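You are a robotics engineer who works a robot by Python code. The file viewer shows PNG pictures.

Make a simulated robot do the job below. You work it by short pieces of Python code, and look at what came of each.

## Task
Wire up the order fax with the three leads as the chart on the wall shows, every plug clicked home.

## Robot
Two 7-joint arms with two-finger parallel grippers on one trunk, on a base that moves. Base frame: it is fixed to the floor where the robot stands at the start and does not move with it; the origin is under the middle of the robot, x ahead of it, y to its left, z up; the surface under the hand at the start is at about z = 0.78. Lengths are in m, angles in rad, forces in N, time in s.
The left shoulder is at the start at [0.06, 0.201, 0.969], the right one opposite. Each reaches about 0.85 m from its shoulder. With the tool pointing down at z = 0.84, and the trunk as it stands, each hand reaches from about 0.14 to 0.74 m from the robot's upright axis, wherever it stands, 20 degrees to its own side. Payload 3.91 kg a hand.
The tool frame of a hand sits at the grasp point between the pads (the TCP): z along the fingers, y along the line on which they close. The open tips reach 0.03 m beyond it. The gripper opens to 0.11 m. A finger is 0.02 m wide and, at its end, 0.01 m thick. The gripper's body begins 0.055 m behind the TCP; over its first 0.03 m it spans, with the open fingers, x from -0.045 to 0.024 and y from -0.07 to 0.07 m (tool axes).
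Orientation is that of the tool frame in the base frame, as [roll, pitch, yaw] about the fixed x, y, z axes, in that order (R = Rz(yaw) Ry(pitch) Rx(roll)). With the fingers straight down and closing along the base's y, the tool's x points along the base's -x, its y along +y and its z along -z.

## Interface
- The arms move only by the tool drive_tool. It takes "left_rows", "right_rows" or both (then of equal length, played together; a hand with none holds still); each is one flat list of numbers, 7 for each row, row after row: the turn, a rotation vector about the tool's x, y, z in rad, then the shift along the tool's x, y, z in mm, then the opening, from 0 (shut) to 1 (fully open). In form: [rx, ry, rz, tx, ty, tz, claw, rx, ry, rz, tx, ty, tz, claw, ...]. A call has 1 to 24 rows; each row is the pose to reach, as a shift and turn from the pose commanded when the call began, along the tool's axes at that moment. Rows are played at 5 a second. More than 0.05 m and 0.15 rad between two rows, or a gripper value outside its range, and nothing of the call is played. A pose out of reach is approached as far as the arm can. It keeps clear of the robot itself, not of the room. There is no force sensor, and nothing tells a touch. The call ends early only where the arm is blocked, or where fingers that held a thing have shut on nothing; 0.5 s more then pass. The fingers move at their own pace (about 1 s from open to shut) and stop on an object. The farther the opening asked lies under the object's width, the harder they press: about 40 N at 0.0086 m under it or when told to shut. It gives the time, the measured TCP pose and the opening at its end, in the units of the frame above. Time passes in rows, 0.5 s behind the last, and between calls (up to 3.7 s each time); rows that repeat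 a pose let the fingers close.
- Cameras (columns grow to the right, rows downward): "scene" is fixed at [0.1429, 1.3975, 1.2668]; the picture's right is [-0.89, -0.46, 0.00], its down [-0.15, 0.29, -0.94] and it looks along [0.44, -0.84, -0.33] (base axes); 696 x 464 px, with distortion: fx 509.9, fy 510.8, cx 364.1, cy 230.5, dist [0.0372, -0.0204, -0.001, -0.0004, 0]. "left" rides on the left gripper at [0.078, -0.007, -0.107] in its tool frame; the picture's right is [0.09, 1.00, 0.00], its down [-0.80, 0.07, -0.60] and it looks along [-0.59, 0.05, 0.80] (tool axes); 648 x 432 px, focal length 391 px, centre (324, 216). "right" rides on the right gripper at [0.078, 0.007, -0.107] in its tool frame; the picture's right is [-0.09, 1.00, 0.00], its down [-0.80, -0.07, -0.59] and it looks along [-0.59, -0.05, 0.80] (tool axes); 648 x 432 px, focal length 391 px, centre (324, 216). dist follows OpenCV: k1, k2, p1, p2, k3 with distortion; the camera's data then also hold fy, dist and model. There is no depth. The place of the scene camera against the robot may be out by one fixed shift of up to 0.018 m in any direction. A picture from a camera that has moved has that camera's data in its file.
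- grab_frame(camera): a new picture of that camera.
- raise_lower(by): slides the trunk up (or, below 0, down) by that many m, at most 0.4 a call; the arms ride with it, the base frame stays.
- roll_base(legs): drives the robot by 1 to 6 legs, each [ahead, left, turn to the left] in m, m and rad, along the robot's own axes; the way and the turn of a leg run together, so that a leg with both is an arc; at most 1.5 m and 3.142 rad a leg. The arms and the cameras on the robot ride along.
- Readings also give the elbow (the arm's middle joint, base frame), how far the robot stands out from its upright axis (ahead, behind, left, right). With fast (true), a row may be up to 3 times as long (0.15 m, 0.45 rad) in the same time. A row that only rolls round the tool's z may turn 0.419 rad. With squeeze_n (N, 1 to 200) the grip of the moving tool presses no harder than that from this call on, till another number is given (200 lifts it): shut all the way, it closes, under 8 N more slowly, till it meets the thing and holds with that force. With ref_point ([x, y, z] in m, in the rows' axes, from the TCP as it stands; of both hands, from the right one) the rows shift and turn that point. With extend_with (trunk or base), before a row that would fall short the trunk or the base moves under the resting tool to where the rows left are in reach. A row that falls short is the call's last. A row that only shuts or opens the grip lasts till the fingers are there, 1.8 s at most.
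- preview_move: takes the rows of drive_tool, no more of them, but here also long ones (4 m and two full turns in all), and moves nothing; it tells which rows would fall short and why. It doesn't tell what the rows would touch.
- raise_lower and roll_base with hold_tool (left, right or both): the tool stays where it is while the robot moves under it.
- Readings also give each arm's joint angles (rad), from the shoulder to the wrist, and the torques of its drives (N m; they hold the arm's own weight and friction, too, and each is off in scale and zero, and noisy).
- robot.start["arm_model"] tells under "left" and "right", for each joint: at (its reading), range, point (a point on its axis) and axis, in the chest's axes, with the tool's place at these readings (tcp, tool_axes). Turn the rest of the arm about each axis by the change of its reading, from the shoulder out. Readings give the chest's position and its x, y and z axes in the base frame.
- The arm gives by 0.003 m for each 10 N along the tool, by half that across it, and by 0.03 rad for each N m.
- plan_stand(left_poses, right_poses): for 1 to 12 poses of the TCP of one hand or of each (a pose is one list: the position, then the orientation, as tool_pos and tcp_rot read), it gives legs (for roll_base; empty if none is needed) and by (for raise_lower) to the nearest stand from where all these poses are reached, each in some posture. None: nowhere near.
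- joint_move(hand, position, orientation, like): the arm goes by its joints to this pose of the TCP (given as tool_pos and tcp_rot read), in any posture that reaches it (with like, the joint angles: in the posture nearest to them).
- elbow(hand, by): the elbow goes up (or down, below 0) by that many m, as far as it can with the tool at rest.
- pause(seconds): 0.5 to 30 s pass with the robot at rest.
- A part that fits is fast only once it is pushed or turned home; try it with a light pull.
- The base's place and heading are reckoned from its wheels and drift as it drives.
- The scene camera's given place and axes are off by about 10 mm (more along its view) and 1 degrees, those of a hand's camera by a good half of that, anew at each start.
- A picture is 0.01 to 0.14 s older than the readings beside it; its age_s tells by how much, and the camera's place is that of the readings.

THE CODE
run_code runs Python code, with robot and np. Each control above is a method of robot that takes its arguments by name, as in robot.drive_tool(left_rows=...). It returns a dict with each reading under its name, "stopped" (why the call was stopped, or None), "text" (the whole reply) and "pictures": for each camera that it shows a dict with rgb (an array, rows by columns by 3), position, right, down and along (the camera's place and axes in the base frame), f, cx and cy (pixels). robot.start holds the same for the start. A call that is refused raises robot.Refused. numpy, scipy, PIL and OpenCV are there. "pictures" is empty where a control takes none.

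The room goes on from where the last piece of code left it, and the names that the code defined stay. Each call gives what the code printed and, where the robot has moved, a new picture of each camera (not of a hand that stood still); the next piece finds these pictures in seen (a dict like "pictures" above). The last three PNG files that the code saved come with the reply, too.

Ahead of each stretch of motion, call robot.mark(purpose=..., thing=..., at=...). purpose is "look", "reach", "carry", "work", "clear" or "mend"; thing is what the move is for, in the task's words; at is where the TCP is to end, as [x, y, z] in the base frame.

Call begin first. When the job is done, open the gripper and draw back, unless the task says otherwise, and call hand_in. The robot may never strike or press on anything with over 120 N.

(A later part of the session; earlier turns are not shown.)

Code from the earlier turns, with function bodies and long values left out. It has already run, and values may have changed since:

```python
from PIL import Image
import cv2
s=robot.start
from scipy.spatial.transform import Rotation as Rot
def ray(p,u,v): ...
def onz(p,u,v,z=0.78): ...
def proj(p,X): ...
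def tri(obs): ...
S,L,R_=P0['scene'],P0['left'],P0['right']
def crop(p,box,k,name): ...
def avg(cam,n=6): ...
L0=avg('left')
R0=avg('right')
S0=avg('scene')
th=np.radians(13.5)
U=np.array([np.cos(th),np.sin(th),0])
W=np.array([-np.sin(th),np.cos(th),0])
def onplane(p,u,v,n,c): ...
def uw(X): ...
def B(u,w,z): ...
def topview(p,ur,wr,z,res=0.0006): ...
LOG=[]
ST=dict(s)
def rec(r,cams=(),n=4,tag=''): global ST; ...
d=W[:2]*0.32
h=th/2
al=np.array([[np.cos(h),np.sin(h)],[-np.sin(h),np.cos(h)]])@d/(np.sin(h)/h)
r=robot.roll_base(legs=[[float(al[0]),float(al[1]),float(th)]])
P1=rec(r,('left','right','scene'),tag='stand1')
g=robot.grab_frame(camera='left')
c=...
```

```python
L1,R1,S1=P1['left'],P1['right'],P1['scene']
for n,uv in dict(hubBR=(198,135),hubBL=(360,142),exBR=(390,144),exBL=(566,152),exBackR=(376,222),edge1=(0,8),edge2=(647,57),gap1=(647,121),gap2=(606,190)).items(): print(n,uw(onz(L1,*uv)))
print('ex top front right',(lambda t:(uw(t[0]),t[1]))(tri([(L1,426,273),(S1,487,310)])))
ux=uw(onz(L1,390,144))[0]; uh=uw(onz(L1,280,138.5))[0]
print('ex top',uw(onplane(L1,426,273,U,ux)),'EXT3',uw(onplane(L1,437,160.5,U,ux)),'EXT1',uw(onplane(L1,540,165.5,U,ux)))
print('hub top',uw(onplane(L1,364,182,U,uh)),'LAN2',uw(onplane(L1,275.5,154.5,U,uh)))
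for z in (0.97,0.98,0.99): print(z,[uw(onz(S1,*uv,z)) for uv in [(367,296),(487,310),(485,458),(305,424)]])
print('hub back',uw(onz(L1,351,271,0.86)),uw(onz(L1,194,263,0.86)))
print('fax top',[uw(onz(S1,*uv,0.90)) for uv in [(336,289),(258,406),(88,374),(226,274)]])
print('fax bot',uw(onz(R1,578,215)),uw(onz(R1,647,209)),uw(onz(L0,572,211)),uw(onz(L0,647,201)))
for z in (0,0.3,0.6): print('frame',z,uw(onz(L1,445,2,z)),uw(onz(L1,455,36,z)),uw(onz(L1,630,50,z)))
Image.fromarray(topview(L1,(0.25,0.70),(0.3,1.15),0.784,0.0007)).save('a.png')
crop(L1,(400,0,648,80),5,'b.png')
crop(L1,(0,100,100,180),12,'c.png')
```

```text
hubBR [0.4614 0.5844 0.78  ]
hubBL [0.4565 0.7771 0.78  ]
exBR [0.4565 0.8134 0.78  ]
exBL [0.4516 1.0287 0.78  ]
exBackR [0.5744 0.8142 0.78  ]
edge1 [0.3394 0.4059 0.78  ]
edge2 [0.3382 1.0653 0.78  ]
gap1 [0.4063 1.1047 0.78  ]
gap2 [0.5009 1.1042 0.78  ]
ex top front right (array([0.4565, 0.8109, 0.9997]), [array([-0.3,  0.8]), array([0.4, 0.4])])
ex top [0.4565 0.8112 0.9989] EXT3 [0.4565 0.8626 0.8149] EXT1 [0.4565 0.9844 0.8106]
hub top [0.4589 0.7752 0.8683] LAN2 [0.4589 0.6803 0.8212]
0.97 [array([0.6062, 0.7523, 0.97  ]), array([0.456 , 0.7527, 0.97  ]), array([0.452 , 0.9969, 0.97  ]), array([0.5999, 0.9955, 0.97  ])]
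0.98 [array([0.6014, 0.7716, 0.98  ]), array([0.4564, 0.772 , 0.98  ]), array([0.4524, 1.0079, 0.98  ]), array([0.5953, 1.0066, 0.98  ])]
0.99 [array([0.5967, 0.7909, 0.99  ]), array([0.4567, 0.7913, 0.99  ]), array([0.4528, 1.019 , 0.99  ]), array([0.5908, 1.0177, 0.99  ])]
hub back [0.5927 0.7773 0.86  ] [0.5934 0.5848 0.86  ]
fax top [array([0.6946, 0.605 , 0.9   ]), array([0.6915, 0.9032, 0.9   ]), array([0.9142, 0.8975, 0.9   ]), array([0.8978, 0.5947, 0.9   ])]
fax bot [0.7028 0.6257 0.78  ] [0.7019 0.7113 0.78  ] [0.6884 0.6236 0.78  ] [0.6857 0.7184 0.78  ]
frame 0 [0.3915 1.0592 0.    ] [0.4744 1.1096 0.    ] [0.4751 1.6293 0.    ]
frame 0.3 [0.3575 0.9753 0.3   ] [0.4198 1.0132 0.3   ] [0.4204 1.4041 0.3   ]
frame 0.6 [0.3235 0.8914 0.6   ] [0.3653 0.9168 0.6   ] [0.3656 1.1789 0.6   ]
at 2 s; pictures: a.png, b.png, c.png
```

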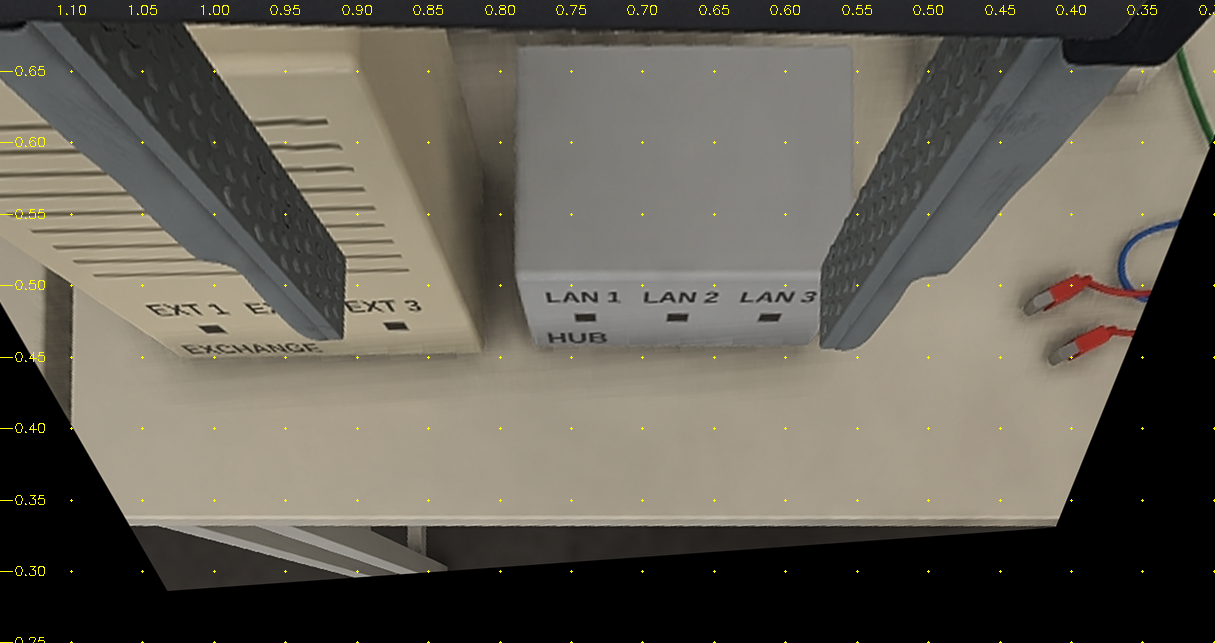

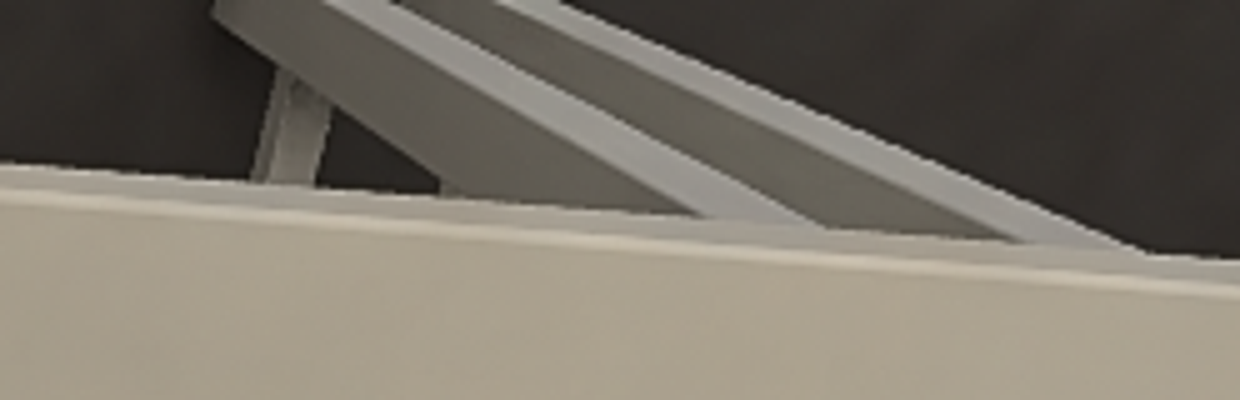

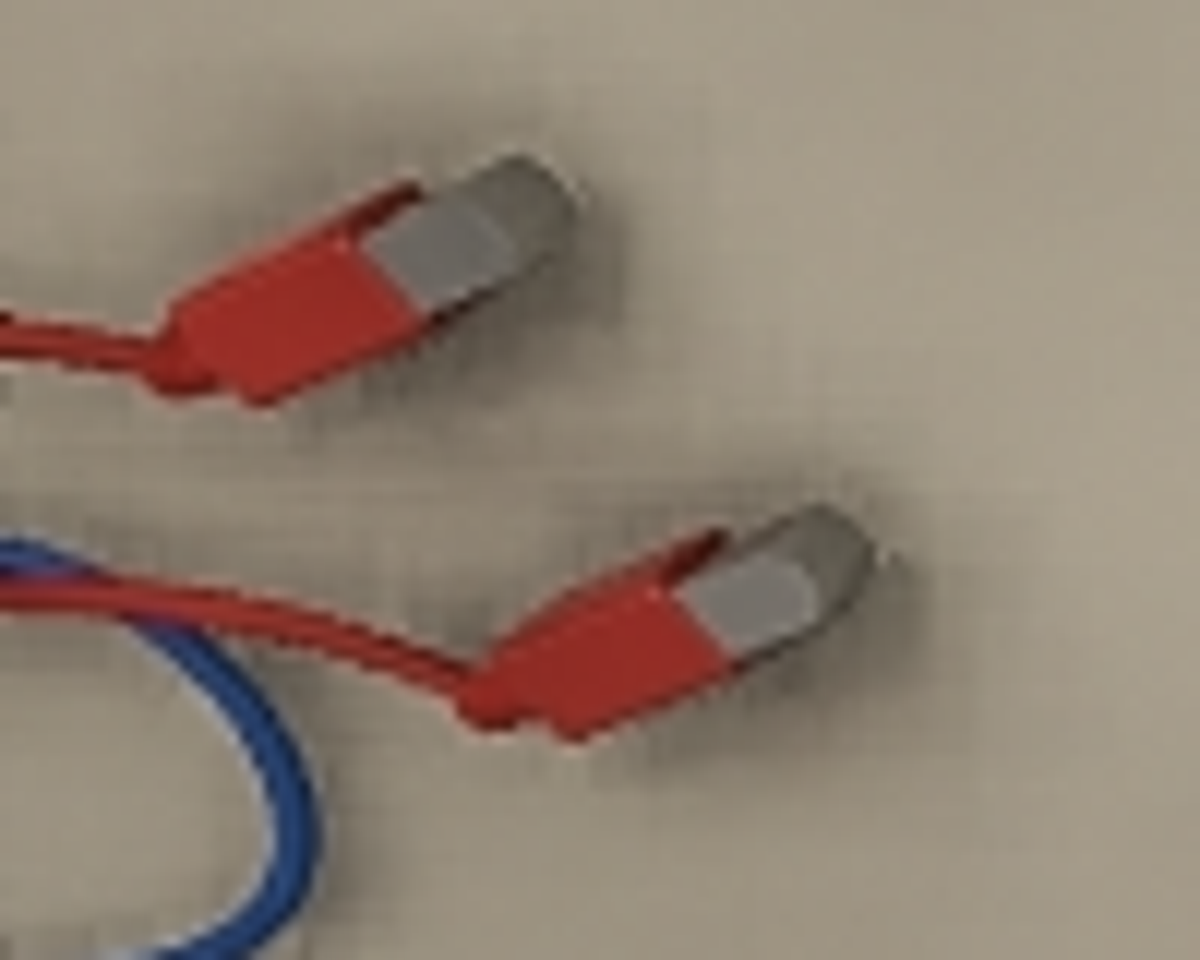

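```python
def TR(st,h): return np.array(st[h+'_tool_pos']),Rot.from_euler('xyz',st[h+'_tcp_rot']).as_matrix()
def camT(p,st,h):
    t,R=TR(st,h); Rc=np.stack([p['right'],p['down'],p['along']],1)
    return R.T@(p['position']-t),R.T@Rc
for lg in LOG:
    for h in('left','right'):
        t,Rc=camT(lg['pics'][h],lg['st'],h); print(h,t,Rot.from_matrix(Rc).as_rotvec())
def zoom(p,c,half,k,pts=(),grid=True):
    x0,y0=int(c[0]-half[0]),int(c[1]-half[1]); w,h=2*half[0],2*half[1]
    M=np.array([[k,0,-(x0)*k],[0,k,-(y0)*k]],float)
    im=cv2.warpAffine(p['rgb'],M,(w*k,h*k),flags=cv2.INTER_CUBIC)
    for q in pts: cv2.drawMarker(im,(int(round((q[0]-x0)*k)),int(round((q[1]-y0)*k))),(255,255,0),cv2.MARKER_CROSS,9,1)
    cv2.putText(im,f'o {x0},{y0} k{k}',(3,14),0,0.5,(255,0,255),1)
    return im
rows=[]
for h in('left','right'):
    t,R=TR(ST,h); row=[]
    for sy in(-1,1):
        pts=proj(P1[h],[t+R@np.array([sx*0.01,sy*0.055,0.03]) for sx in(1,-1)]); print(h,pts)
        row.append(zoom(P1[h],pts.mean(0),(40,35),8,pts))
    rows.append(np.hstack(row))
Image.fromarray(np.vstack(rows)).save('a.png')
im=zoom(S1,(588,135),(108,135),5); im=(255*(im/255.)**0.6).astype(np.uint8)
Image.fromarray(im).save('b.png')
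im=zoom(S0,(550,90),(65,85),8); im=(255*(im/255.)**0.6).astype(np.uint8)
Image.fromarray(im).save('c.png')
```

```text
left [ 0.0802 -0.0053 -0.1073] [-0.5155 -0.4701  1.4283]
right [ 0.0769  0.0067 -0.1059] [-0.4817 -0.524   1.5981]
left [ 0.078  -0.0057 -0.1056] [-0.5088 -0.4722  1.4307]
right [ 0.0768  0.0078 -0.1073] [-0.4795 -0.525   1.597 ]
left [[179.1168 138.2331]
 [185.7016 183.5389]]
left [[465.578  160.823 ]
 [451.3406 203.0574]]
right [[179.6742 156.3017]
 [194.1554 198.5653]]
right [[464.4503 133.4549]
 [458.3584 178.9537]]
at 2 s; pictures: a.png, b.png, c.png
```

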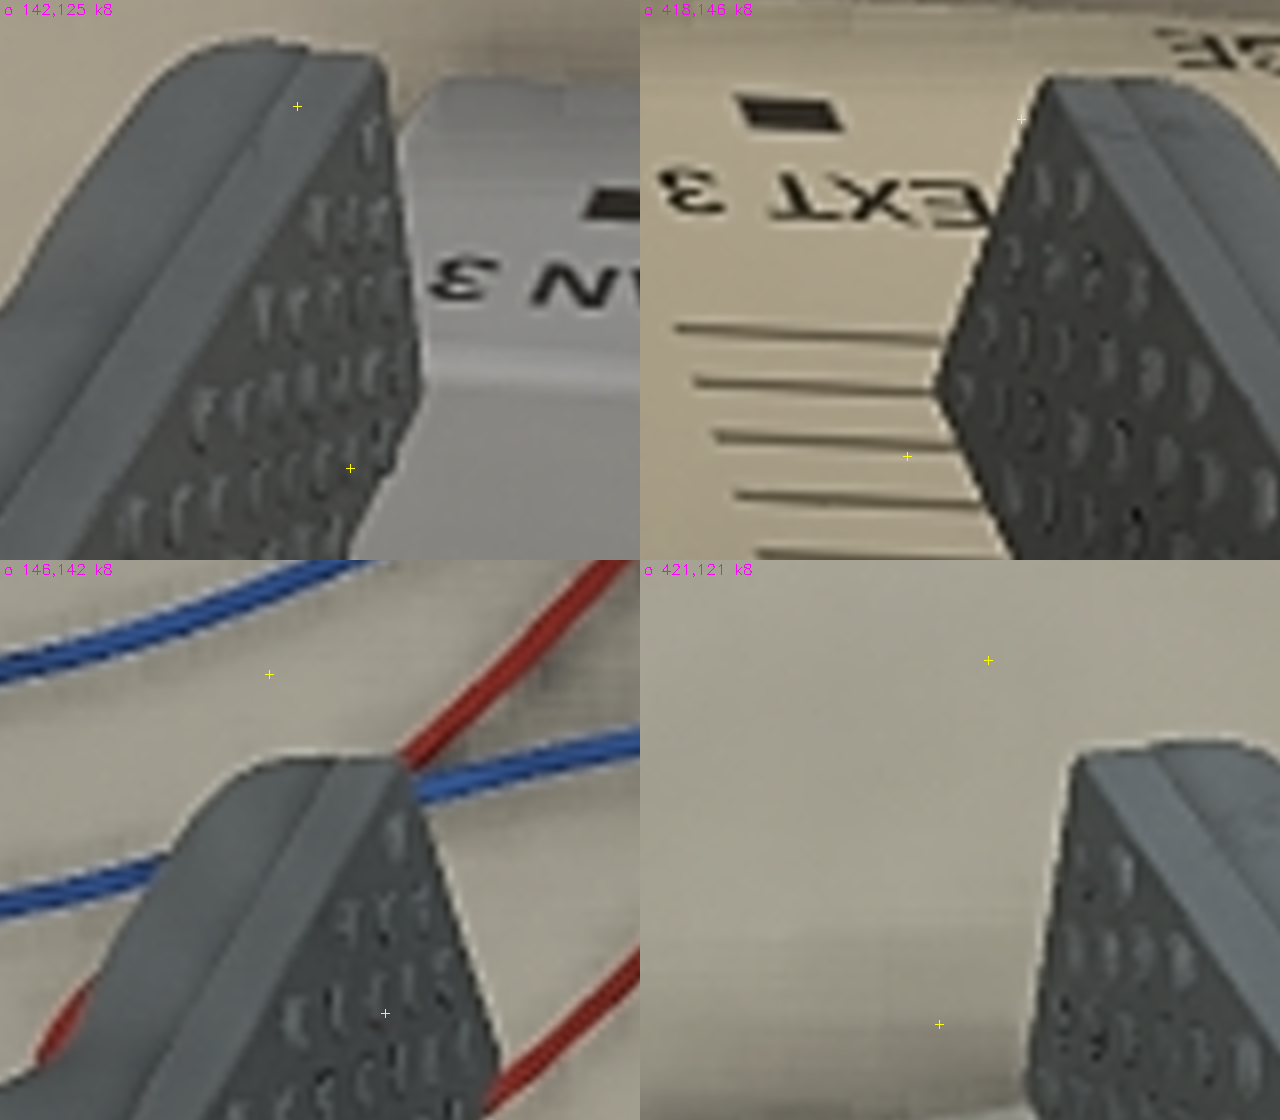

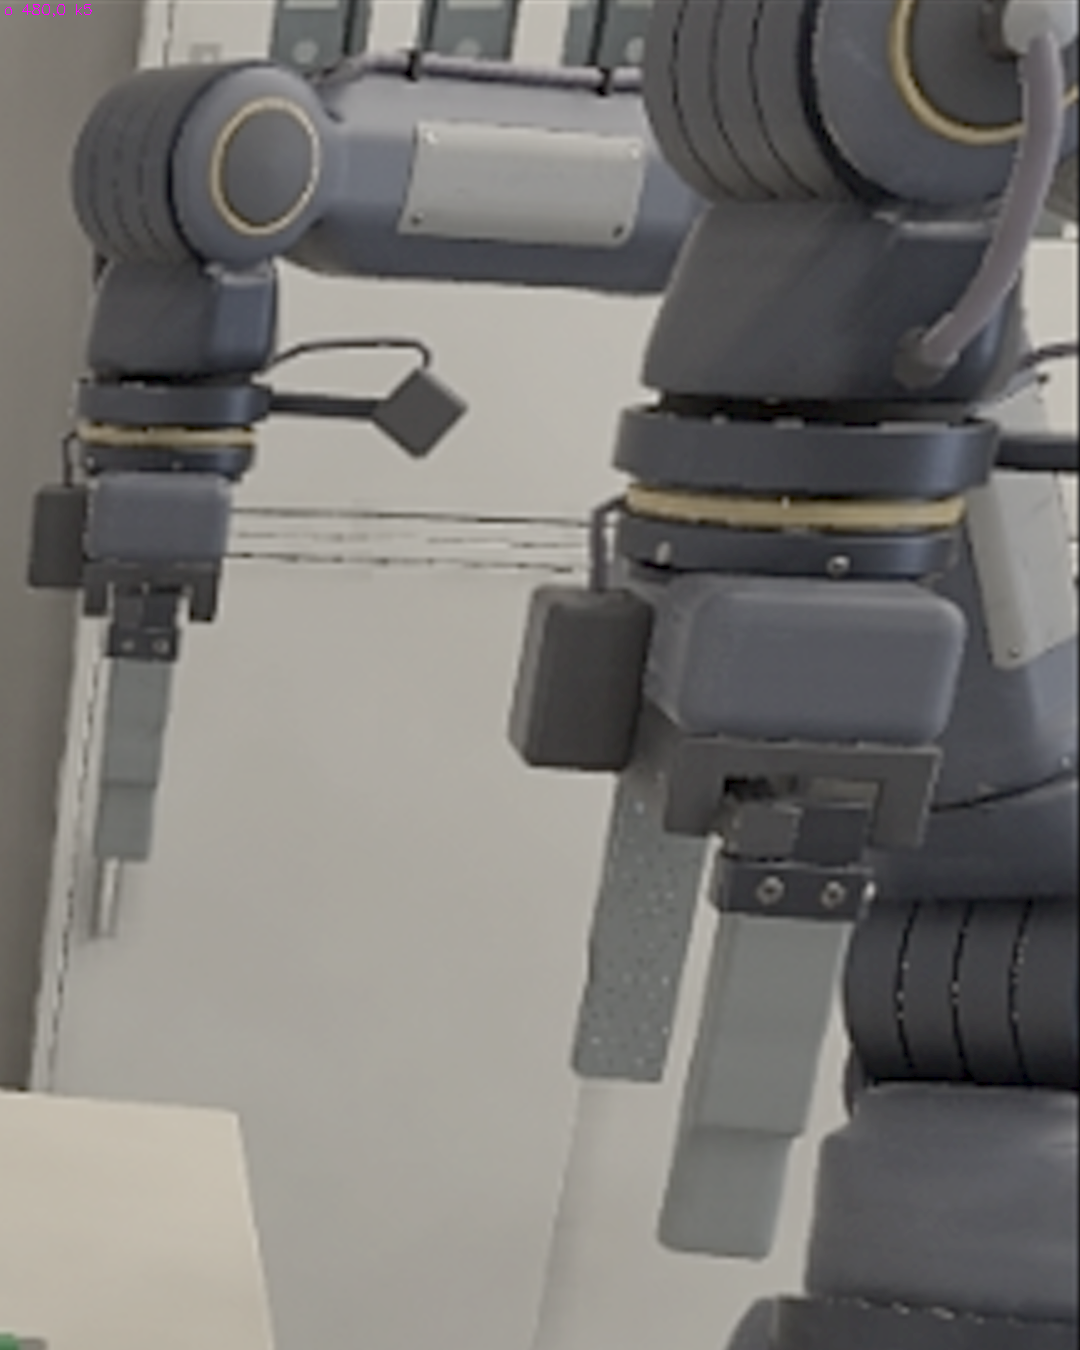

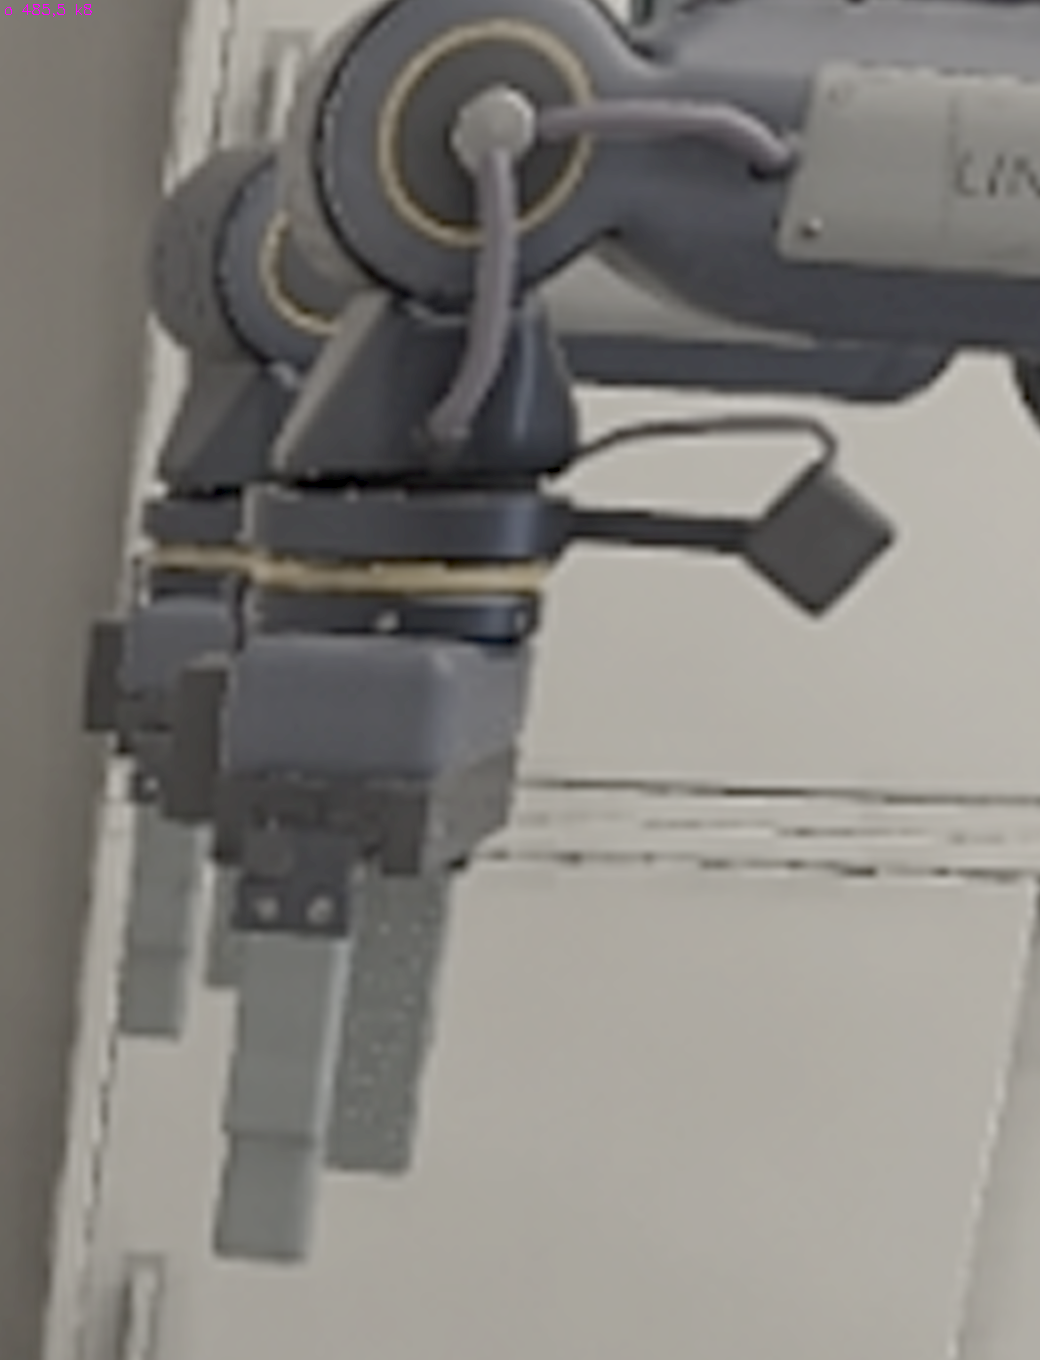

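```python
scr={'left':[(95,295),(211,301),(481,318),(585,324)],'right':[(95,341),(201,336),(472,323),(591,317)]}
rows=[]
for h in('left','right'):
    rows.append(np.hstack([(255*(zoom(P1[h],c,(20,16),8,[c])/255.)**0.6).astype(np.uint8) for c in scr[h]]))
Image.fromarray(np.vstack(rows)).save('a.png')
def ringc(p,c):
    g=p['rgb'].astype(float).mean(2); x0,y0=c[0]-20,c[1]-16
    a=cv2.resize(g[y0:y0+33,x0:x0+41],None,fx=8,fy=8,interpolation=cv2.INTER_CUBIC)
    bg=np.median(np.r_[a[0],a[-1]]); m=(a<bg*0.68).astype(np.uint8)
    yy,xx=np.mgrid[:a.shape[0],:a.shape[1]]; m[((xx-164)/140)**2+((yy-132)/110)**2>1]=0
    hull=cv2.convexHull(np.argwhere(m)[:,::-1].astype(np.int32)); M=cv2.moments(hull)
    return (x0+(M['m10']/M['m00']+.5)/8-.5,y0+(M['m01']/M['m00']+.5)/8-.5),M['m00']/64
for h in scr: print(h,[ringc(P1[h],c) for c in scr[h]])
AM=s['arm_model']
def fk(h,q):
    m=AM[h]; T=np.eye(4)
    for a0,p,ax,qq in zip(m['at'],m['point'],m['axis'],q):
        ax=np.array(ax)/np.linalg.norm(ax);R=Rot.from_rotvec(ax*(qq-a0)).as_matrix();A=np.eye(4);A[:3,:3]=R;A[:3,3]=np.array(p)-R@p;T=T@A
    return T[:3,:3]@m['tcp']+T[:3,3],T[:3,:3]@np.array(m['tool_axes']).T
for lg in LOG:
  for h in scr:
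    t,R=fk(h,lg['st'][h+'_joint angles']); C=np.array(lg['st']['chest axes']).T
    print(h,C@t+lg['st']['chest position'],lg['st'][h+'_tool_pos'])
```

```text
left [((94.57362446905779, 294.70986250477415), 450.015625), ((211.38811566265812, 301.7737678148197), 416.4296875), ((480.2783076600813, 317.8320345229934), 376.0703125), ((585.0172720413882, 324.0945085147661), 362.421875)]
right [((94.95026427905964, 341.18466424913805), 382.9453125), ((200.53284371520272, 335.95571248444355), 397.578125), ((472.1436398535936, 322.51365183124307), 447.8828125), ((590.516132963109, 316.65557636698213), 475.5)]
left [0.3243 0.4118 1.1044] [0.3258, 0.4108, 1.1031]
right [0.4444 0.0091 1.0868] [0.4449, 0.0097, 1.0865]
left [0.1505 0.7799 1.1055] [0.1537, 0.7828, 1.1048]
right [0.3561 0.4134 1.0875] [0.3588, 0.4149, 1.0855]
at 2 s; pictures: a.png
```

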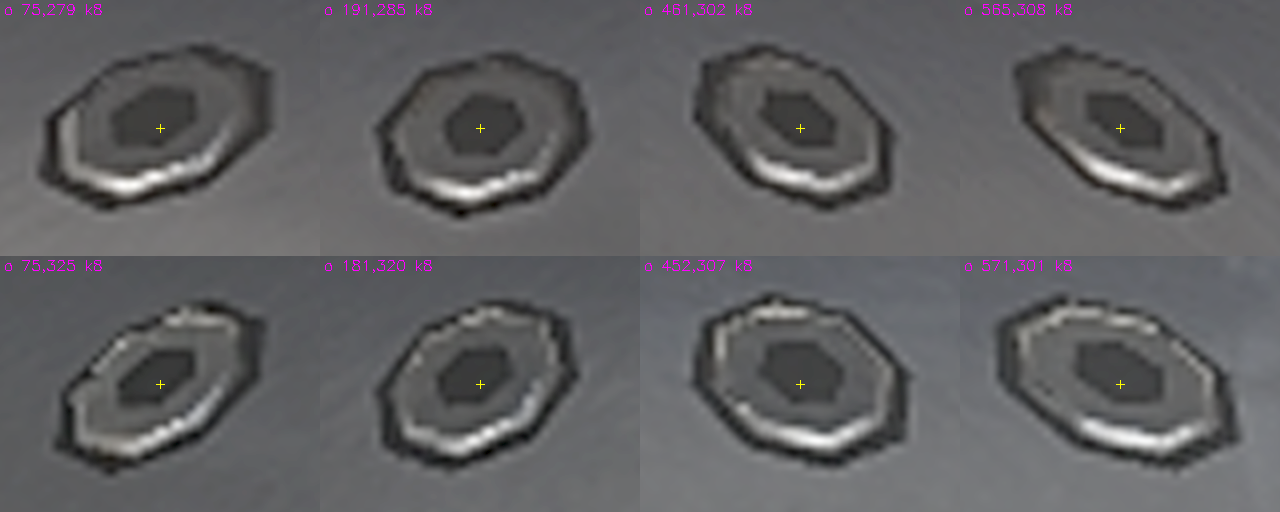

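```python
from scipy.optimize import least_squares
F=391.1
SCR={h:np.array([ringc(P1[h],c)[0] for c in scr[h]]) for h in scr}
TIP={'left':np.array([(189.75,132.1),(195.1,174.4),(468.6,155.75),(454.5,194.5)]),'right':np.array([(196.6,166.6),(209.5,206.4),(475.4,145.0),(469.1,186.6)])}
NOM={}
for h,sg in(('left',-1),('right',1)):
    rv=np.mean([Rot.from_matrix(camT(lg['pics'][h],lg['st'],h)[1]).as_rotvec() for lg in LOG],0)
    NOM[h]=(np.array([0.078,0.007*sg,-0.107]),Rot.from_rotvec(rv).as_matrix()); print(NOM[h][1].T)
def mk(h,x): return NOM[h][0]+x[:3],Rot.from_rotvec(x[3:6]).as_matrix()@NOM[h][1]
def pc(cal,X):
    Y=(np.atleast_2d(X)-cal[0])@cal[1]; return np.stack([323.5+F*Y[:,0]/Y[:,2],215.5+F*Y[:,1]/Y[:,2]],1)
def res_body(x):
    sx,sz,y1,y2,tz,hw,hg=x[12:19]; r=[]
    for i,h in enumerate(('left','right')):
        cal=mk(h,x[6*i:6*i+6])
        r+=list(((pc(cal,[[sx,y,sz] for y in(-y2,-y1,y1,y2)])-SCR[h])/0.3).ravel())
        r+=list(((pc(cal,[[a*hw,b*hg,tz] for b in(-1,1) for a in(1,-1)])-TIP[h])/0.6).ravel())
        r+=list(x[6*i:6*i+3]/0.004)+list(x[6*i+3:6*i+6]/0.01)
    r+=[(sx-0.024)/0.001,(tz-0.03)/0.002,(hw-0.01)/0.001,(hg-0.055)/0.0005]
    return r
x0=np.r_[np.zeros(12),0.024,-0.062,0.023,0.042,0.03,0.01,0.055]
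sol=least_squares(res_body,x0,x_scale=1e-3); XC=sol.x
print(XC[:6],XC[6:12],XC[12:]); print(np.round(sol.fun,1)); print(np.sqrt(np.diag(np.linalg.inv(sol.jac.T@sol.jac))))
CAL={h:mk(h,XC[6*i:6*i+6]) for i,h in enumerate(('left','right'))}
def fix(lg,h,pose=None):
    t,R=pose if pose is not None else lg.get('pose',{}).get(h) or TR(lg['st'],h)
    Rc=R@CAL[h][1]
    return dict(rgb=lg['pics'][h]['rgb'],position=t+R@CAL[h][0],right=Rc[:,0],down=Rc[:,1],along=Rc[:,2],f=F,cx=323.5,cy=215.5)
a,b,c_,d_=fix(LOG[0],'left'),fix(LOG[0],'right'),fix(LOG[1],'left'),fix(LOG[1],'right')
def cmask(rgb,col):
    r,g,b=[rgb[...,i].astype(float) for i in range(3)]
    return {'red':(r>1.6*g)&(r>1.6*b)&(r>50),'green':(g>1.35*r)&(g>1.3*b)&(g>40),'blue':(b>1.7*r)&(b>1.25*g)&(b>60)}[col]
def blob(p,col,c,k=5):
    m=cv2.morphologyEx(cmask(p['rgb'],col).astype(np.uint8),cv2.MORPH_OPEN,cv2.getStructuringElement(cv2.MORPH_ELLIPSE,(k,k)))
    n,l,st,ce=cv2.connectedComponentsWithStats(m); i=1+np.argmin(np.linalg.norm(ce[1:]-c,axis=1)); return ce[i]
for nm,col,obs in [('B1','blue',[(a,73,166),(b,434,100)]),('B2','blue',[(a,90,193),(b,440,133)]),('R1','red',[(c_,22,127),(d_,400,50)]),('R2','red',[(c_,48,154),(d_,416,85)])]:
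    X,e=tri([(p,*blob(p,col,(u,v),9)) for p,u,v in obs]); print(nm,uw(X),e)
```

```text
[[ 0.0867  0.9962  0.0011]
 [-0.8017  0.0704 -0.5936]
 [-0.5915  0.0506  0.8048]]
[[-0.0881  0.9961 -0.0003]
 [-0.8021 -0.0712 -0.593 ]
 [-0.5907 -0.052   0.8052]]
[ 0.0008 -0.0025 -0.0018 -0.0016 -0.0102 -0.0041] [ 0.0032 -0.0032 -0.0004  0.0083  0.0054  0.0011] [ 0.0235 -0.0628  0.0244  0.0445  0.0306  0.0095  0.0549]
[ 0.3 -0.  -0.2 -0.2 -0.2  0.1  0.3  0.2 -0.   0.1 -0.2  0.4 -0.4 -0.7
 -0.1  0.3  0.2 -0.6 -0.5 -0.2 -1.  -0.4  0.3  0.4 -0.2  0.2 -0.2 -0.2
  0.2 -0.4  0.3 -0.1 -0.6 -1.6  0.3  0.4  0.1  1.   0.8 -0.8 -0.1  0.8
  0.5  0.1 -0.5  0.3 -0.5 -0.2]
[0.001  0.0003 0.0018 0.0013 0.006  0.0015 0.001  0.0002 0.0018 0.001
 0.0061 0.0013 0.0008 0.0018 0.0004 0.0008 0.0017 0.0001 0.0005]
B1 [ 0.5298 -0.0117  0.7864] [array([-0.1, -0.3]), array([0.1, 0.4])]
B2 [ 0.5699 -0.0109  0.7855] [array([-0.1, -0.3]), array([0.1, 0.3])]
R1 [0.4691 0.3827 0.787 ] [array([-0.6, -1.2]), array([0.4, 1.5])]
R2 [0.5042 0.4009 0.7869] [array([-0.4, -1.2]), array([0.4, 1.4])]
at 2 s; pictures: none, as the robot has not moved
```

```python
from scipy.spatial.transform import Slerp
Z=np.array([0,0,1.])
def dirv(psi): psi=np.radians(psi); return np.cos(psi)*U+np.sin(psi)*W
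def ori(psi,beta=0):
    d=dirv(psi); b=np.radians(beta); z=-np.cos(b)*Z+np.sin(b)*d; x=-np.cos(b)*d-np.sin(b)*Z
    return np.stack([x,np.cross(z,x),z],1)
def head(v): return np.degrees(np.arctan2(v@W,v@U))
def meas(lg,h):
    t,R=TR(lg['st'],h)
    if h in lg['pics']:
        p=lg['pics'][h]; Rc=np.stack([p['right'],p['down'],p['along']],1); R2=Rc@NOM[h][1].T
        R=Rot.from_matrix([R,R2]).mean().as_matrix(); t=(t+p['position']-R@NOM[h][0])/2
    return t,R
CMD={h:[*meas(LOG[1],h),0.11] for h in('left','right')}
def path(h,wps,v=0.2,w=0.65,wz=1.6,start=None,hold=0,rnd=0.0):
    """wps: list of (pos,R,gap[,speed]); returns poses at 5 Hz with eased ends"""
    p0,R0_,g0=start or CMD[h]; segs=[]
    for wp in wps:
        p,R,g=wp[:3]; vv=wp[3] if len(wp)>3 else v
        rv=Rot.from_matrix(R0_.T@R).as_rotvec(); ang=np.linalg.norm(rv)
        pure=np.linalg.norm(p-p0)<1e-6 and np.linalg.norm(rv[:2])<1e-6
        T=max(np.linalg.norm(p-p0)/vv,ang/(wz if pure else w),abs(g-g0)/0.11,1e-3)
        segs.append((T,p0,R0_,g0,np.array(p),rv,g)); p0,R0_,g0=np.array(p),R,g
    TT=sum(q[0] for q in segs); ta=min(0.4,TT); n=int(np.ceil((TT+ta)/0.2)); D=TT+ta; out=[]
    for i in range(1,n+1):
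        t=D*i/n
        sg=t*t/(2*ta) if t<ta else (TT-(D-t)**2/(2*ta) if t>D-ta else t-ta/2)
        for j,(T,pa,Ra,ga,pb,rv,gb) in enumerate(segs):
            if sg<=T+1e-9 or j==len(segs)-1: break
            sg-=T
        f=min(1,sg/T); out.append((pa+f*(pb-pa),Ra@Rot.from_rotvec(f*rv).as_matrix(),ga+f*(gb-ga)))
    return out+[out[-1]]*hold
def torows(h,poses):
    p0,R0_,_=CMD[h]; rows=[]
    for p,R,g in poses:
        rows+=list(Rot.from_matrix(R0_.T@R).as_rotvec())+list(1000*R0_.T@(p-p0))+[float(np.clip(g/0.11,0,1))]
    return [float(x) for x in rows]
def play(left=None,right=None,cams=(),tag='',quiet=False,**kw):
    P={h:p for h,p in(('left',left),('right',right)) if p}
    n=max(len(p) for p in P.values()); P={h:p+[p[-1]]*(n-len(p)) for h,p in P.items()}
    k=int(np.ceil(n/24)); m=int(np.ceil(n/k))
    for i in range(0,n,m):
        r=robot.drive_tool(**{h+'_rows':torows(h,p[i:i+m]) for h,p in P.items()},**kw)
        for h,p in P.items(): CMD[h]=list(p[i:i+m][-1])
        if r['stopped']: print('STOPPED',r['stopped']); print(r['text']); break
    rec(r,cams,tag=tag); LOG[-1]['cmd']={h:list(CMD[h]) for h in CMD}
    for h in P:
        t,R=meas(LOG[-1],h)
        if not quiet: print(len(LOG)-1,tag,h,'uwz',uw(t),'err mm',np.round(1000*uw(t-CMD[h][0]),1),'rot',Rot.from_matrix(CMD[h][1].T@R).as_rotvec(),'gap',r[h+'_finger_gap'],'q',r[h+'_joint angles'],'tq',r[h+'_joint torques'],'chest',r['chest position'])
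    return r
def prev(h,poses):
    return robot.preview_move(**{h+'_rows':torows(h,poses)})['text']
R2n,R2b=onz(d_,437,75,0.787),onz(d_,399,95,0.787); print(uw(R2n),uw(R2b),head(R2n-R2b))
pa,pb=onz(d_,365,205),onz(d_,470,190); print('phone',uw(pa),uw(pb),head(pb-pa)-90)
npn=dirv(head(pb-pa)-90); Jp=onplane(d_,406,216.5,npn,pa@npn); print(uw(Jp))
psi=head(R2n-R2b); c2=onz(d_,*blob(d_,'red',(416,85),9),0.787); print(uw(c2))
print(prev('right',[(c2+0.07*Z,ori(psi),0.03),(c2+0.025*Z,ori(psi),0.03),(Jp-0.04*npn+0.025*Z,ori(3),0.0),(Jp-0.012*npn+0.025*Z,ori(3),0.0)]))
```

```text
[0.494  0.4226 0.787 ] [0.5108 0.3845 0.787 ] 113.68766631458577
phone [0.6519 0.3434 0.78  ] [0.642  0.4739 0.78  ] 4.340310238129092
[0.6484 0.3897 0.8158]
[0.5026 0.4004 0.787 ]
every row is in reach
at 2 s; pictures: scene
```

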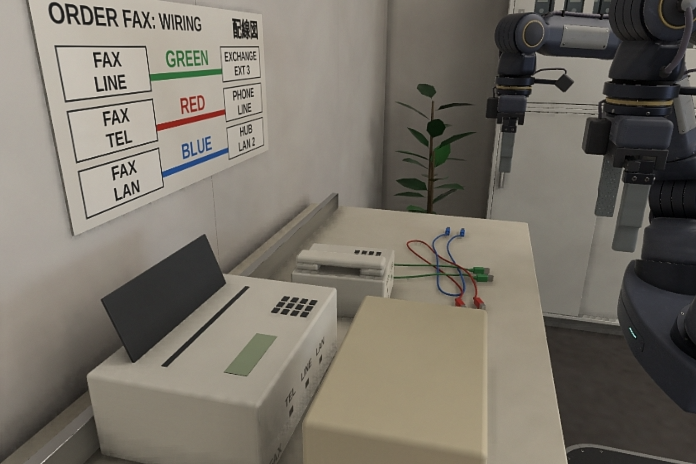

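```python
Rg=ori(psi); tgt=c2-0.0065*Rg[:,1]; tgt[2]=0.845
robot.mark(purpose='reach',thing='red lead plug',at=[float(x) for x in tgt])
play(right=path('right',[(tgt+0.03*Z,Rg,0.03),(tgt,Rg,0.03,0.1)],w=0.7),cams=('right','scene'),tag='overR2')
p=fix(LOG[-1],'right',meas(LOG[-1],'right'))
t,R=meas(LOG[-1],'right'); g=ST['right_finger_gap']
pts=list(proj(p,[t+R@np.array([sx*0.0095,sy*g/2,0.0306]) for sx in(1,-1) for sy in(1,-1)]))+list(proj(p,c2))
Image.fromarray(zoom(p,(335,140),(80,80),7,pts)).save('a.png')
```

```text
2 overR2 right uwz [0.5057 0.4022 0.847 ] err mm [-2.9 -0.8  2. ] rot [-0.0002  0.001  -0.0002] gap 0.0296 q [-0.515, 1.049, 0.162, 1.192, -0.468, 1.161, -1.147] tq [-6.15, -21.46, 2.12, -6.62, 0.05, -0.01, 0.01] chest [-0.0743, 0.3096, 0.9695]
at 7 s; pictures: scene, right, a.png
```

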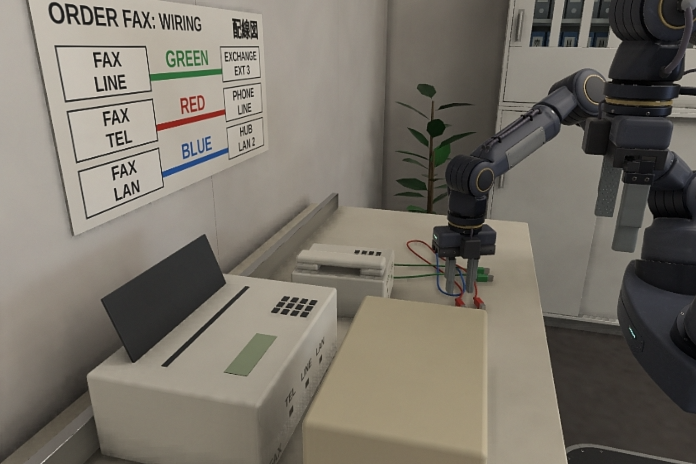

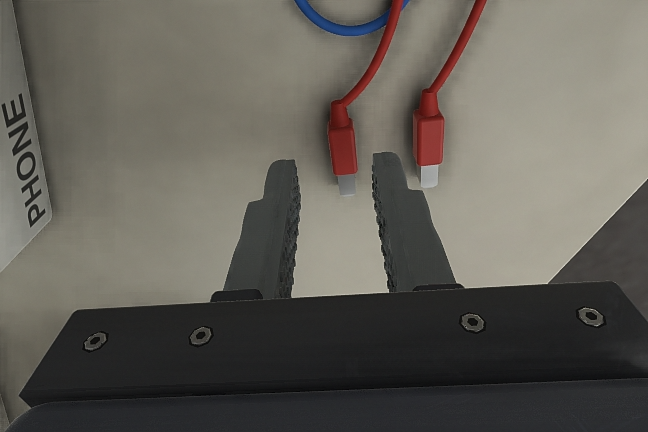

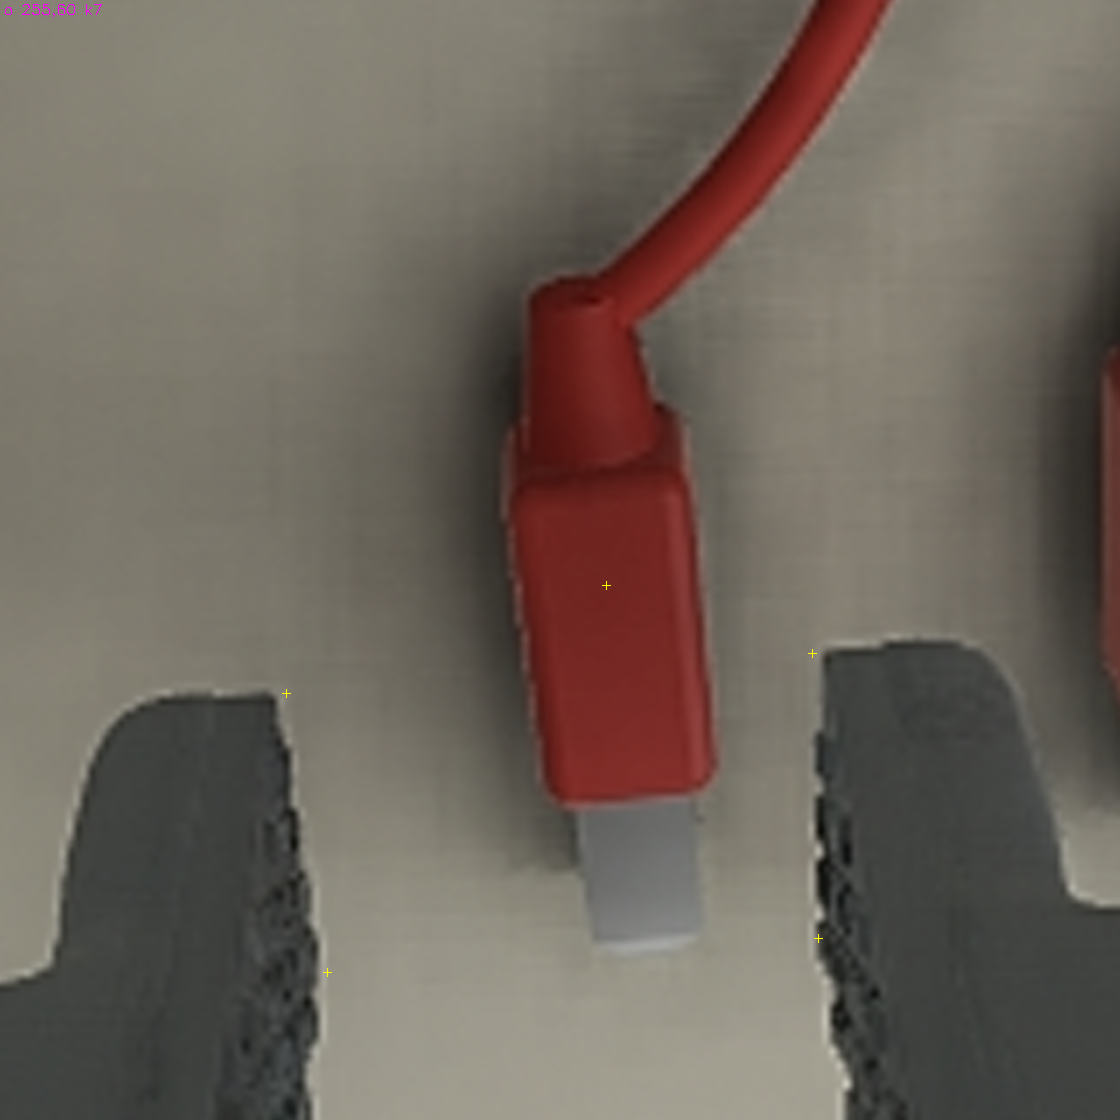

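```python
TIPX=[('right',0.0298,(255+273/7,60+698/7),(255+824/7,60+651/7))]
def res_body(x):
    sx,sz,y1,y2,tz,hw,dg=x[12:19]; r=[]
    for i,h in enumerate(('left','right')):
        cal=mk(h,x[6*i:6*i+6])
        r+=list(((pc(cal,[[sx,y,sz] for y in(-y2,-y1,y1,y2)])-SCR[h])/0.3).ravel())
        r+=list(((pc(cal,[[a*hw,b*(0.0549+dg),tz] for b in(-1,1) for a in(1,-1)])-TIP[h])/0.6).ravel())
        for hh,g,a1,a2 in TIPX:
            if hh==h: r+=list(((pc(cal,[[hw,b*(g/2+dg),tz] for b in(-1,1)])-[a1,a2])/0.6).ravel())
        r+=list(x[6*i:6*i+3]/0.004)+list(x[6*i+3:6*i+6]/0.01)
    r+=[(sx-0.024)/0.001,(tz-0.03)/0.001,(hw-0.01)/0.001,dg/0.001]
    return r
x0=XC.copy();x0[18]=0
sol=least_squares(res_body,x0,x_scale=1e-3); XC=sol.x; print(XC[:6],XC[6:12],XC[12:],sol.cost)
CAL={h:mk(h,XC[6*i:6*i+6]) for i,h in enumerate(('left','right'))}
from scipy.ndimage import map_coordinates
def chroma(rgb,col):
    r,g,b=[rgb[...,i].astype(float) for i in range(3)]
    return {'red':r-(g+b)/2*1.06,'green':g-(r+b)/2*1.04,'blue':b-r*0.95}[col]
def contour(p,col,c,rad,k=4):
    x0,y0=int(c[0]-rad),int(c[1]-rad); n=int(2*rad)
    M=np.array([[k,0,-x0*k],[0,k,-y0*k]],float)
    ch=cv2.warpAffine(chroma(p['rgb'],col),M,(n*k,n*k),flags=cv2.INTER_CUBIC)
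    mx=cv2.dilate(ch,np.ones((4*k+1,4*k+1))); m=((ch>0.5*mx)&(mx>18)).astype(np.uint8)
    cs,_=cv2.findContours(m,cv2.RETR_LIST,cv2.CHAIN_APPROX_NONE)
    q=np.vstack([c[:,0] for c in cs if len(c)>30])[::3].astype(float)
    q=q[(q.min(1)>1)&(q.max(1)<n*k-2)]
    return q/k+(x0,y0)
from scipy.spatial import ConvexHull
_sp=np.array([[a,b,c] for a in(0,.5,1) for b in(0,.5,1) for c in(0,.5,1) if max(a,b,c)==1]);_sp/=np.linalg.norm(_sp,axis=1)[:,None]
SG=np.array([[a,b,c] for a in(-1,1) for b in(-1,1) for c in(-1,1)])
def parts(D):
    # plug frame: x to the nose, y wide, z thin; origin at body centre
    Lb,Wb,Hb,Lt,r1,r2=D[:6]; rr=0.001
    body=np.vstack([(np.array([Lb,Wb,Hb])/2-rr+rr*_sp)*sg for sg in SG])
    an=np.linspace(0,2*np.pi,20,endpoint=False)
    boot=np.vstack([np.c_[np.full(20,x),r*np.cos(an),r*np.sin(an)] for x,r in((-Lb/2,r1),(-Lb/2-Lt,r2))])
    return body,boot
def sdist(q,pts):
    E=ConvexHull(pts).equations; return (q@E[:,:2].T+E[:,2]).max(1)
def plugR(psi,stand):
    d=dirv(psi); l=np.cross(Z,d)
    return np.stack([d,Z,-l],1) if stand else np.stack([d,l,Z],1)
def plugres(p,q,t,R,D): return np.min([sdist(q,proj(p,t+P@R.T)) for P in parts(D)],0)+0.12
def drawplug(p,t,R,D,c=None,half=(60,60),k=8,pts=(),nose=(0.013,0.0117,0.008)):
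    c=proj(p,t)[0] if c is None else c; im=zoom(p,c,half,k,pts); o=np.array([int(c[0]-half[0]),int(c[1]-half[1])])
    N=SG*np.array(nose)/2+[D[0]/2+nose[0]/2,0,0]
    for P in list(parts(D))+[N]:
        q=proj(p,t+P@R.T); q=q[ConvexHull(q).vertices]; cv2.polylines(im,[np.round((q-o)*k).astype(np.int32)],True,(0,255,255),1)
    return im
V1=fix(LOG[1],'right',meas(LOG[1],'right')); V2=fix(LOG[2],'right',meas(LOG[2],'right')); V1l=fix(LOG[1],'left',meas(LOG[1],'left'))
D=np.array([0.023,0.014,0.011,0.011,0.0037,0.0027])
x=np.r_[D,0.78,0.502,0.402,114,0.467,0.384,114,0,0,0,0]
def unp(x,i): return B(x[7+3*i],x[8+3*i],x[6]+x[1]/2),plugR(x[9+3*i],True)
for it,thr in enumerate((6,3,1.5,1.0)):
    Q=[]
    for j,(p,rad) in enumerate(((V1,28),(V2,60),(V1l,26))):
        for i in(0,1):
            t,R=unp(x,i); q=contour(p,'red',proj(p,t)[0],rad); off=x[13:15] if j==2 else (x[15:17] if j==0 else 0)
            q=q[np.abs(plugres(p,q+off,t,R,x[:6]))<thr]; Q.append((j,p,i,q))
    def f(x): return np.concatenate([plugres(p,q+(x[13:15] if j==2 else (x[15:17] if j==0 else 0)),*unp(x,i),x[:6]) for j,p,i,q in Q]+[x[13:15]*0.1,x[15:17]*0.5])
    so=least_squares(f,x,x_scale=np.r_[np.full(7,1e-3),1e-3,1e-3,1,1e-3,1e-3,1,1,1,1,1],loss='soft_l1',f_scale=0.4); x=so.x
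print(x*1,np.std(so.fun))
Image.fromarray(np.hstack([drawplug(V2,*unp(x,0),x[:6],half=(35,60)),drawplug(V2,*unp(x,1),x[:6],half=(35,60))])).save('a.png')
Image.fromarray(np.hstack([drawplug(V1,*unp(x,0),x[:6],half=(30,25),k=11),drawplug(V1l,*unp(x,0),x[:6],half=(30,25),k=11)])).save('b.png')
```

```text
[ 0.0019 -0.0027 -0.0038 -0.0019 -0.0101 -0.0044] [ 0.0043 -0.0032 -0.0024  0.0084  0.0056  0.0012] [ 0.0235 -0.064   0.0248  0.0453  0.0304  0.0096  0.0007] 7.083434974551205
[  0.0227   0.0131   0.0117   0.0106   0.0046   0.0029   0.7819   0.5019
   0.4011 116.2936   0.4665   0.3837 115.8652  -3.2783   0.1257  -0.7288
   0.489 ] 0.2907212142219379
at 7 s; pictures: a.png, b.png
```

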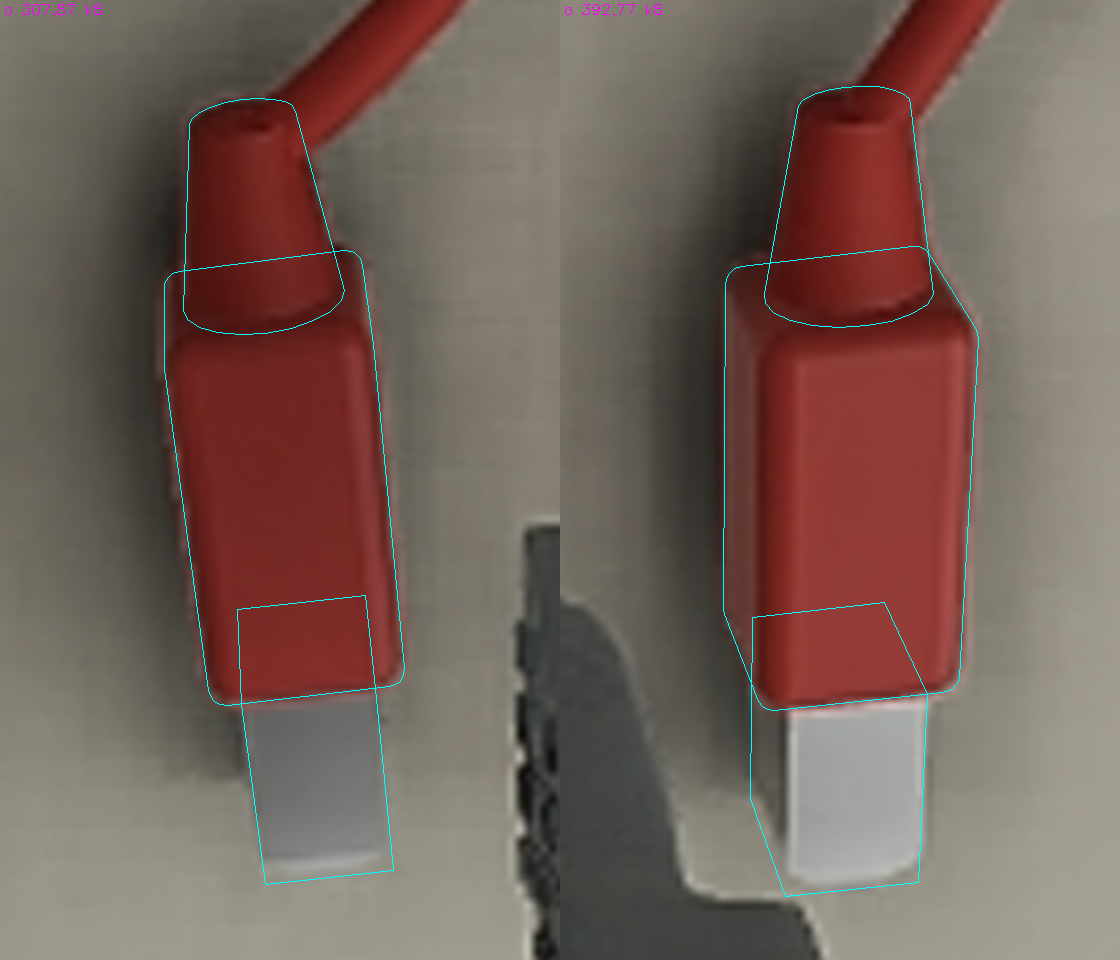

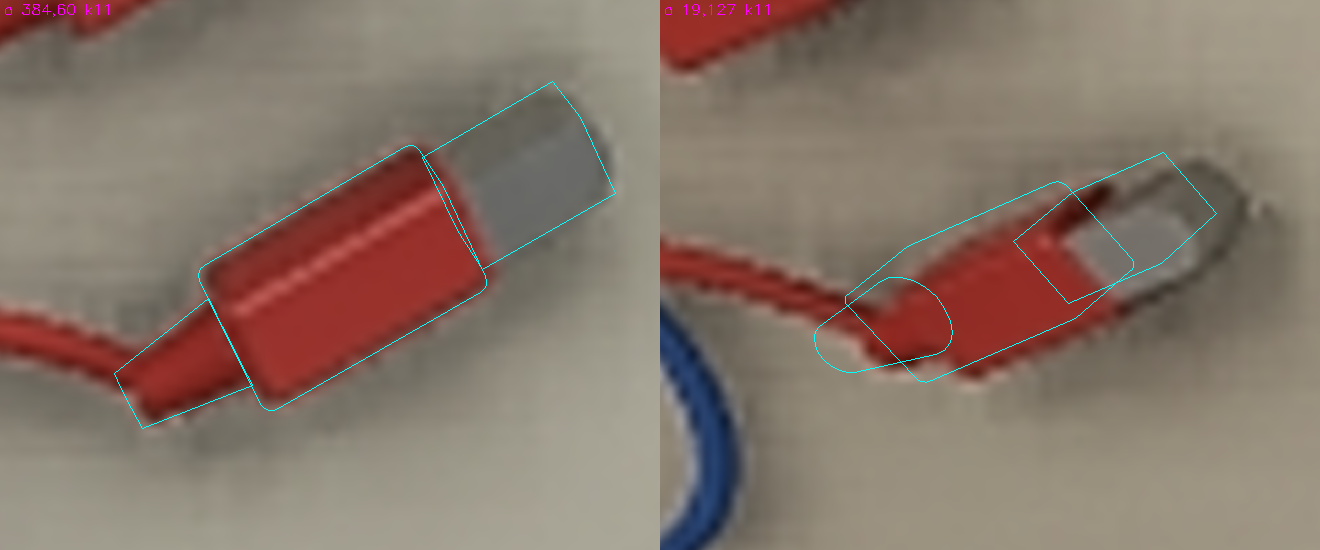

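```python
def fkb(st,h):
    t,R=fk(h,st[h+'_joint angles']); C=np.array(st['chest axes']).T
    return C@t+st['chest position'],Rot.from_matrix(C@R).as_matrix()
print(uw(fkb(ST,'right')[0]),uw(TR(ST,'right')[0]),uw(meas(LOG[-1],'right')[0]),uw(CMD['right'][0]))
CMD['right'][0]=CMD['right'][0]+B(-0.0025,-0.0008,0.0018); LOG[-1]['cmd']['right']=list(CMD['right'])
D=np.array([0.0227,0.0135,0.0117,0.0106,0.0046,0.0029]); ZD=0.7812
def tip_path(h,c,psi,side,gap=0.03,a=0.0085,Rt=None):
    """roll the standing plug at c toward side*left; returns waypoints"""
    l=np.cross(Z,dirv(psi))*side; R=ori(psi) if Rt is None else Rt
    def P(x,z): q=c+l*(x-D[2]/2+gap/2); q[2]=ZD+0.0304+z; return q
    return [(P(-0.003,0.019),R,gap,0.1),(P(-0.0025,a),R,gap,0.04),(P(0,a),R,gap,0.02),(P(0.005,a+0.004),R,gap,0.02),(P(0.010,a+0.006),R,gap,0.02),(P(0.0135,a+0.0065),R,gap,0.02)]
cR2=unp(x,0)[0]; psi=116.3
wp=tip_path('right',cR2,psi,-1)
robot.mark(purpose='work',thing='red lead plug (roll it flat)',at=[float(v) for v in wp[-1][0]])
play(right=path('right',wp[:2])+path('right',wp[2:],start=wp[1][:3]),cams=('right','scene'),tag='tipR2')
Image.fromarray(zoom(LOG[-1]['pics']['right'],(345,150),(80,80),7)).save('a.png')
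```

```text
[0.5037 0.4013 0.8483] [0.5057 0.4023 0.8476] [0.5057 0.4022 0.847 ] [0.5086 0.403  0.845 ]
3 tipR2 right uwz [0.523  0.4117 0.8254] err mm [ 0.8  0.6 -1.2] rot [-0.0003 -0.0053 -0.0026] gap 0.0296 q [-0.499, 1.129, 0.171, 1.103, -0.48, 1.164, -1.211] tq [-7.08, -23.13, 2.01, -6.79, -0.01, -0.03, 0.02] chest [-0.0742, 0.3097, 0.9695]
at 10 s; pictures: scene, right, a.png
```

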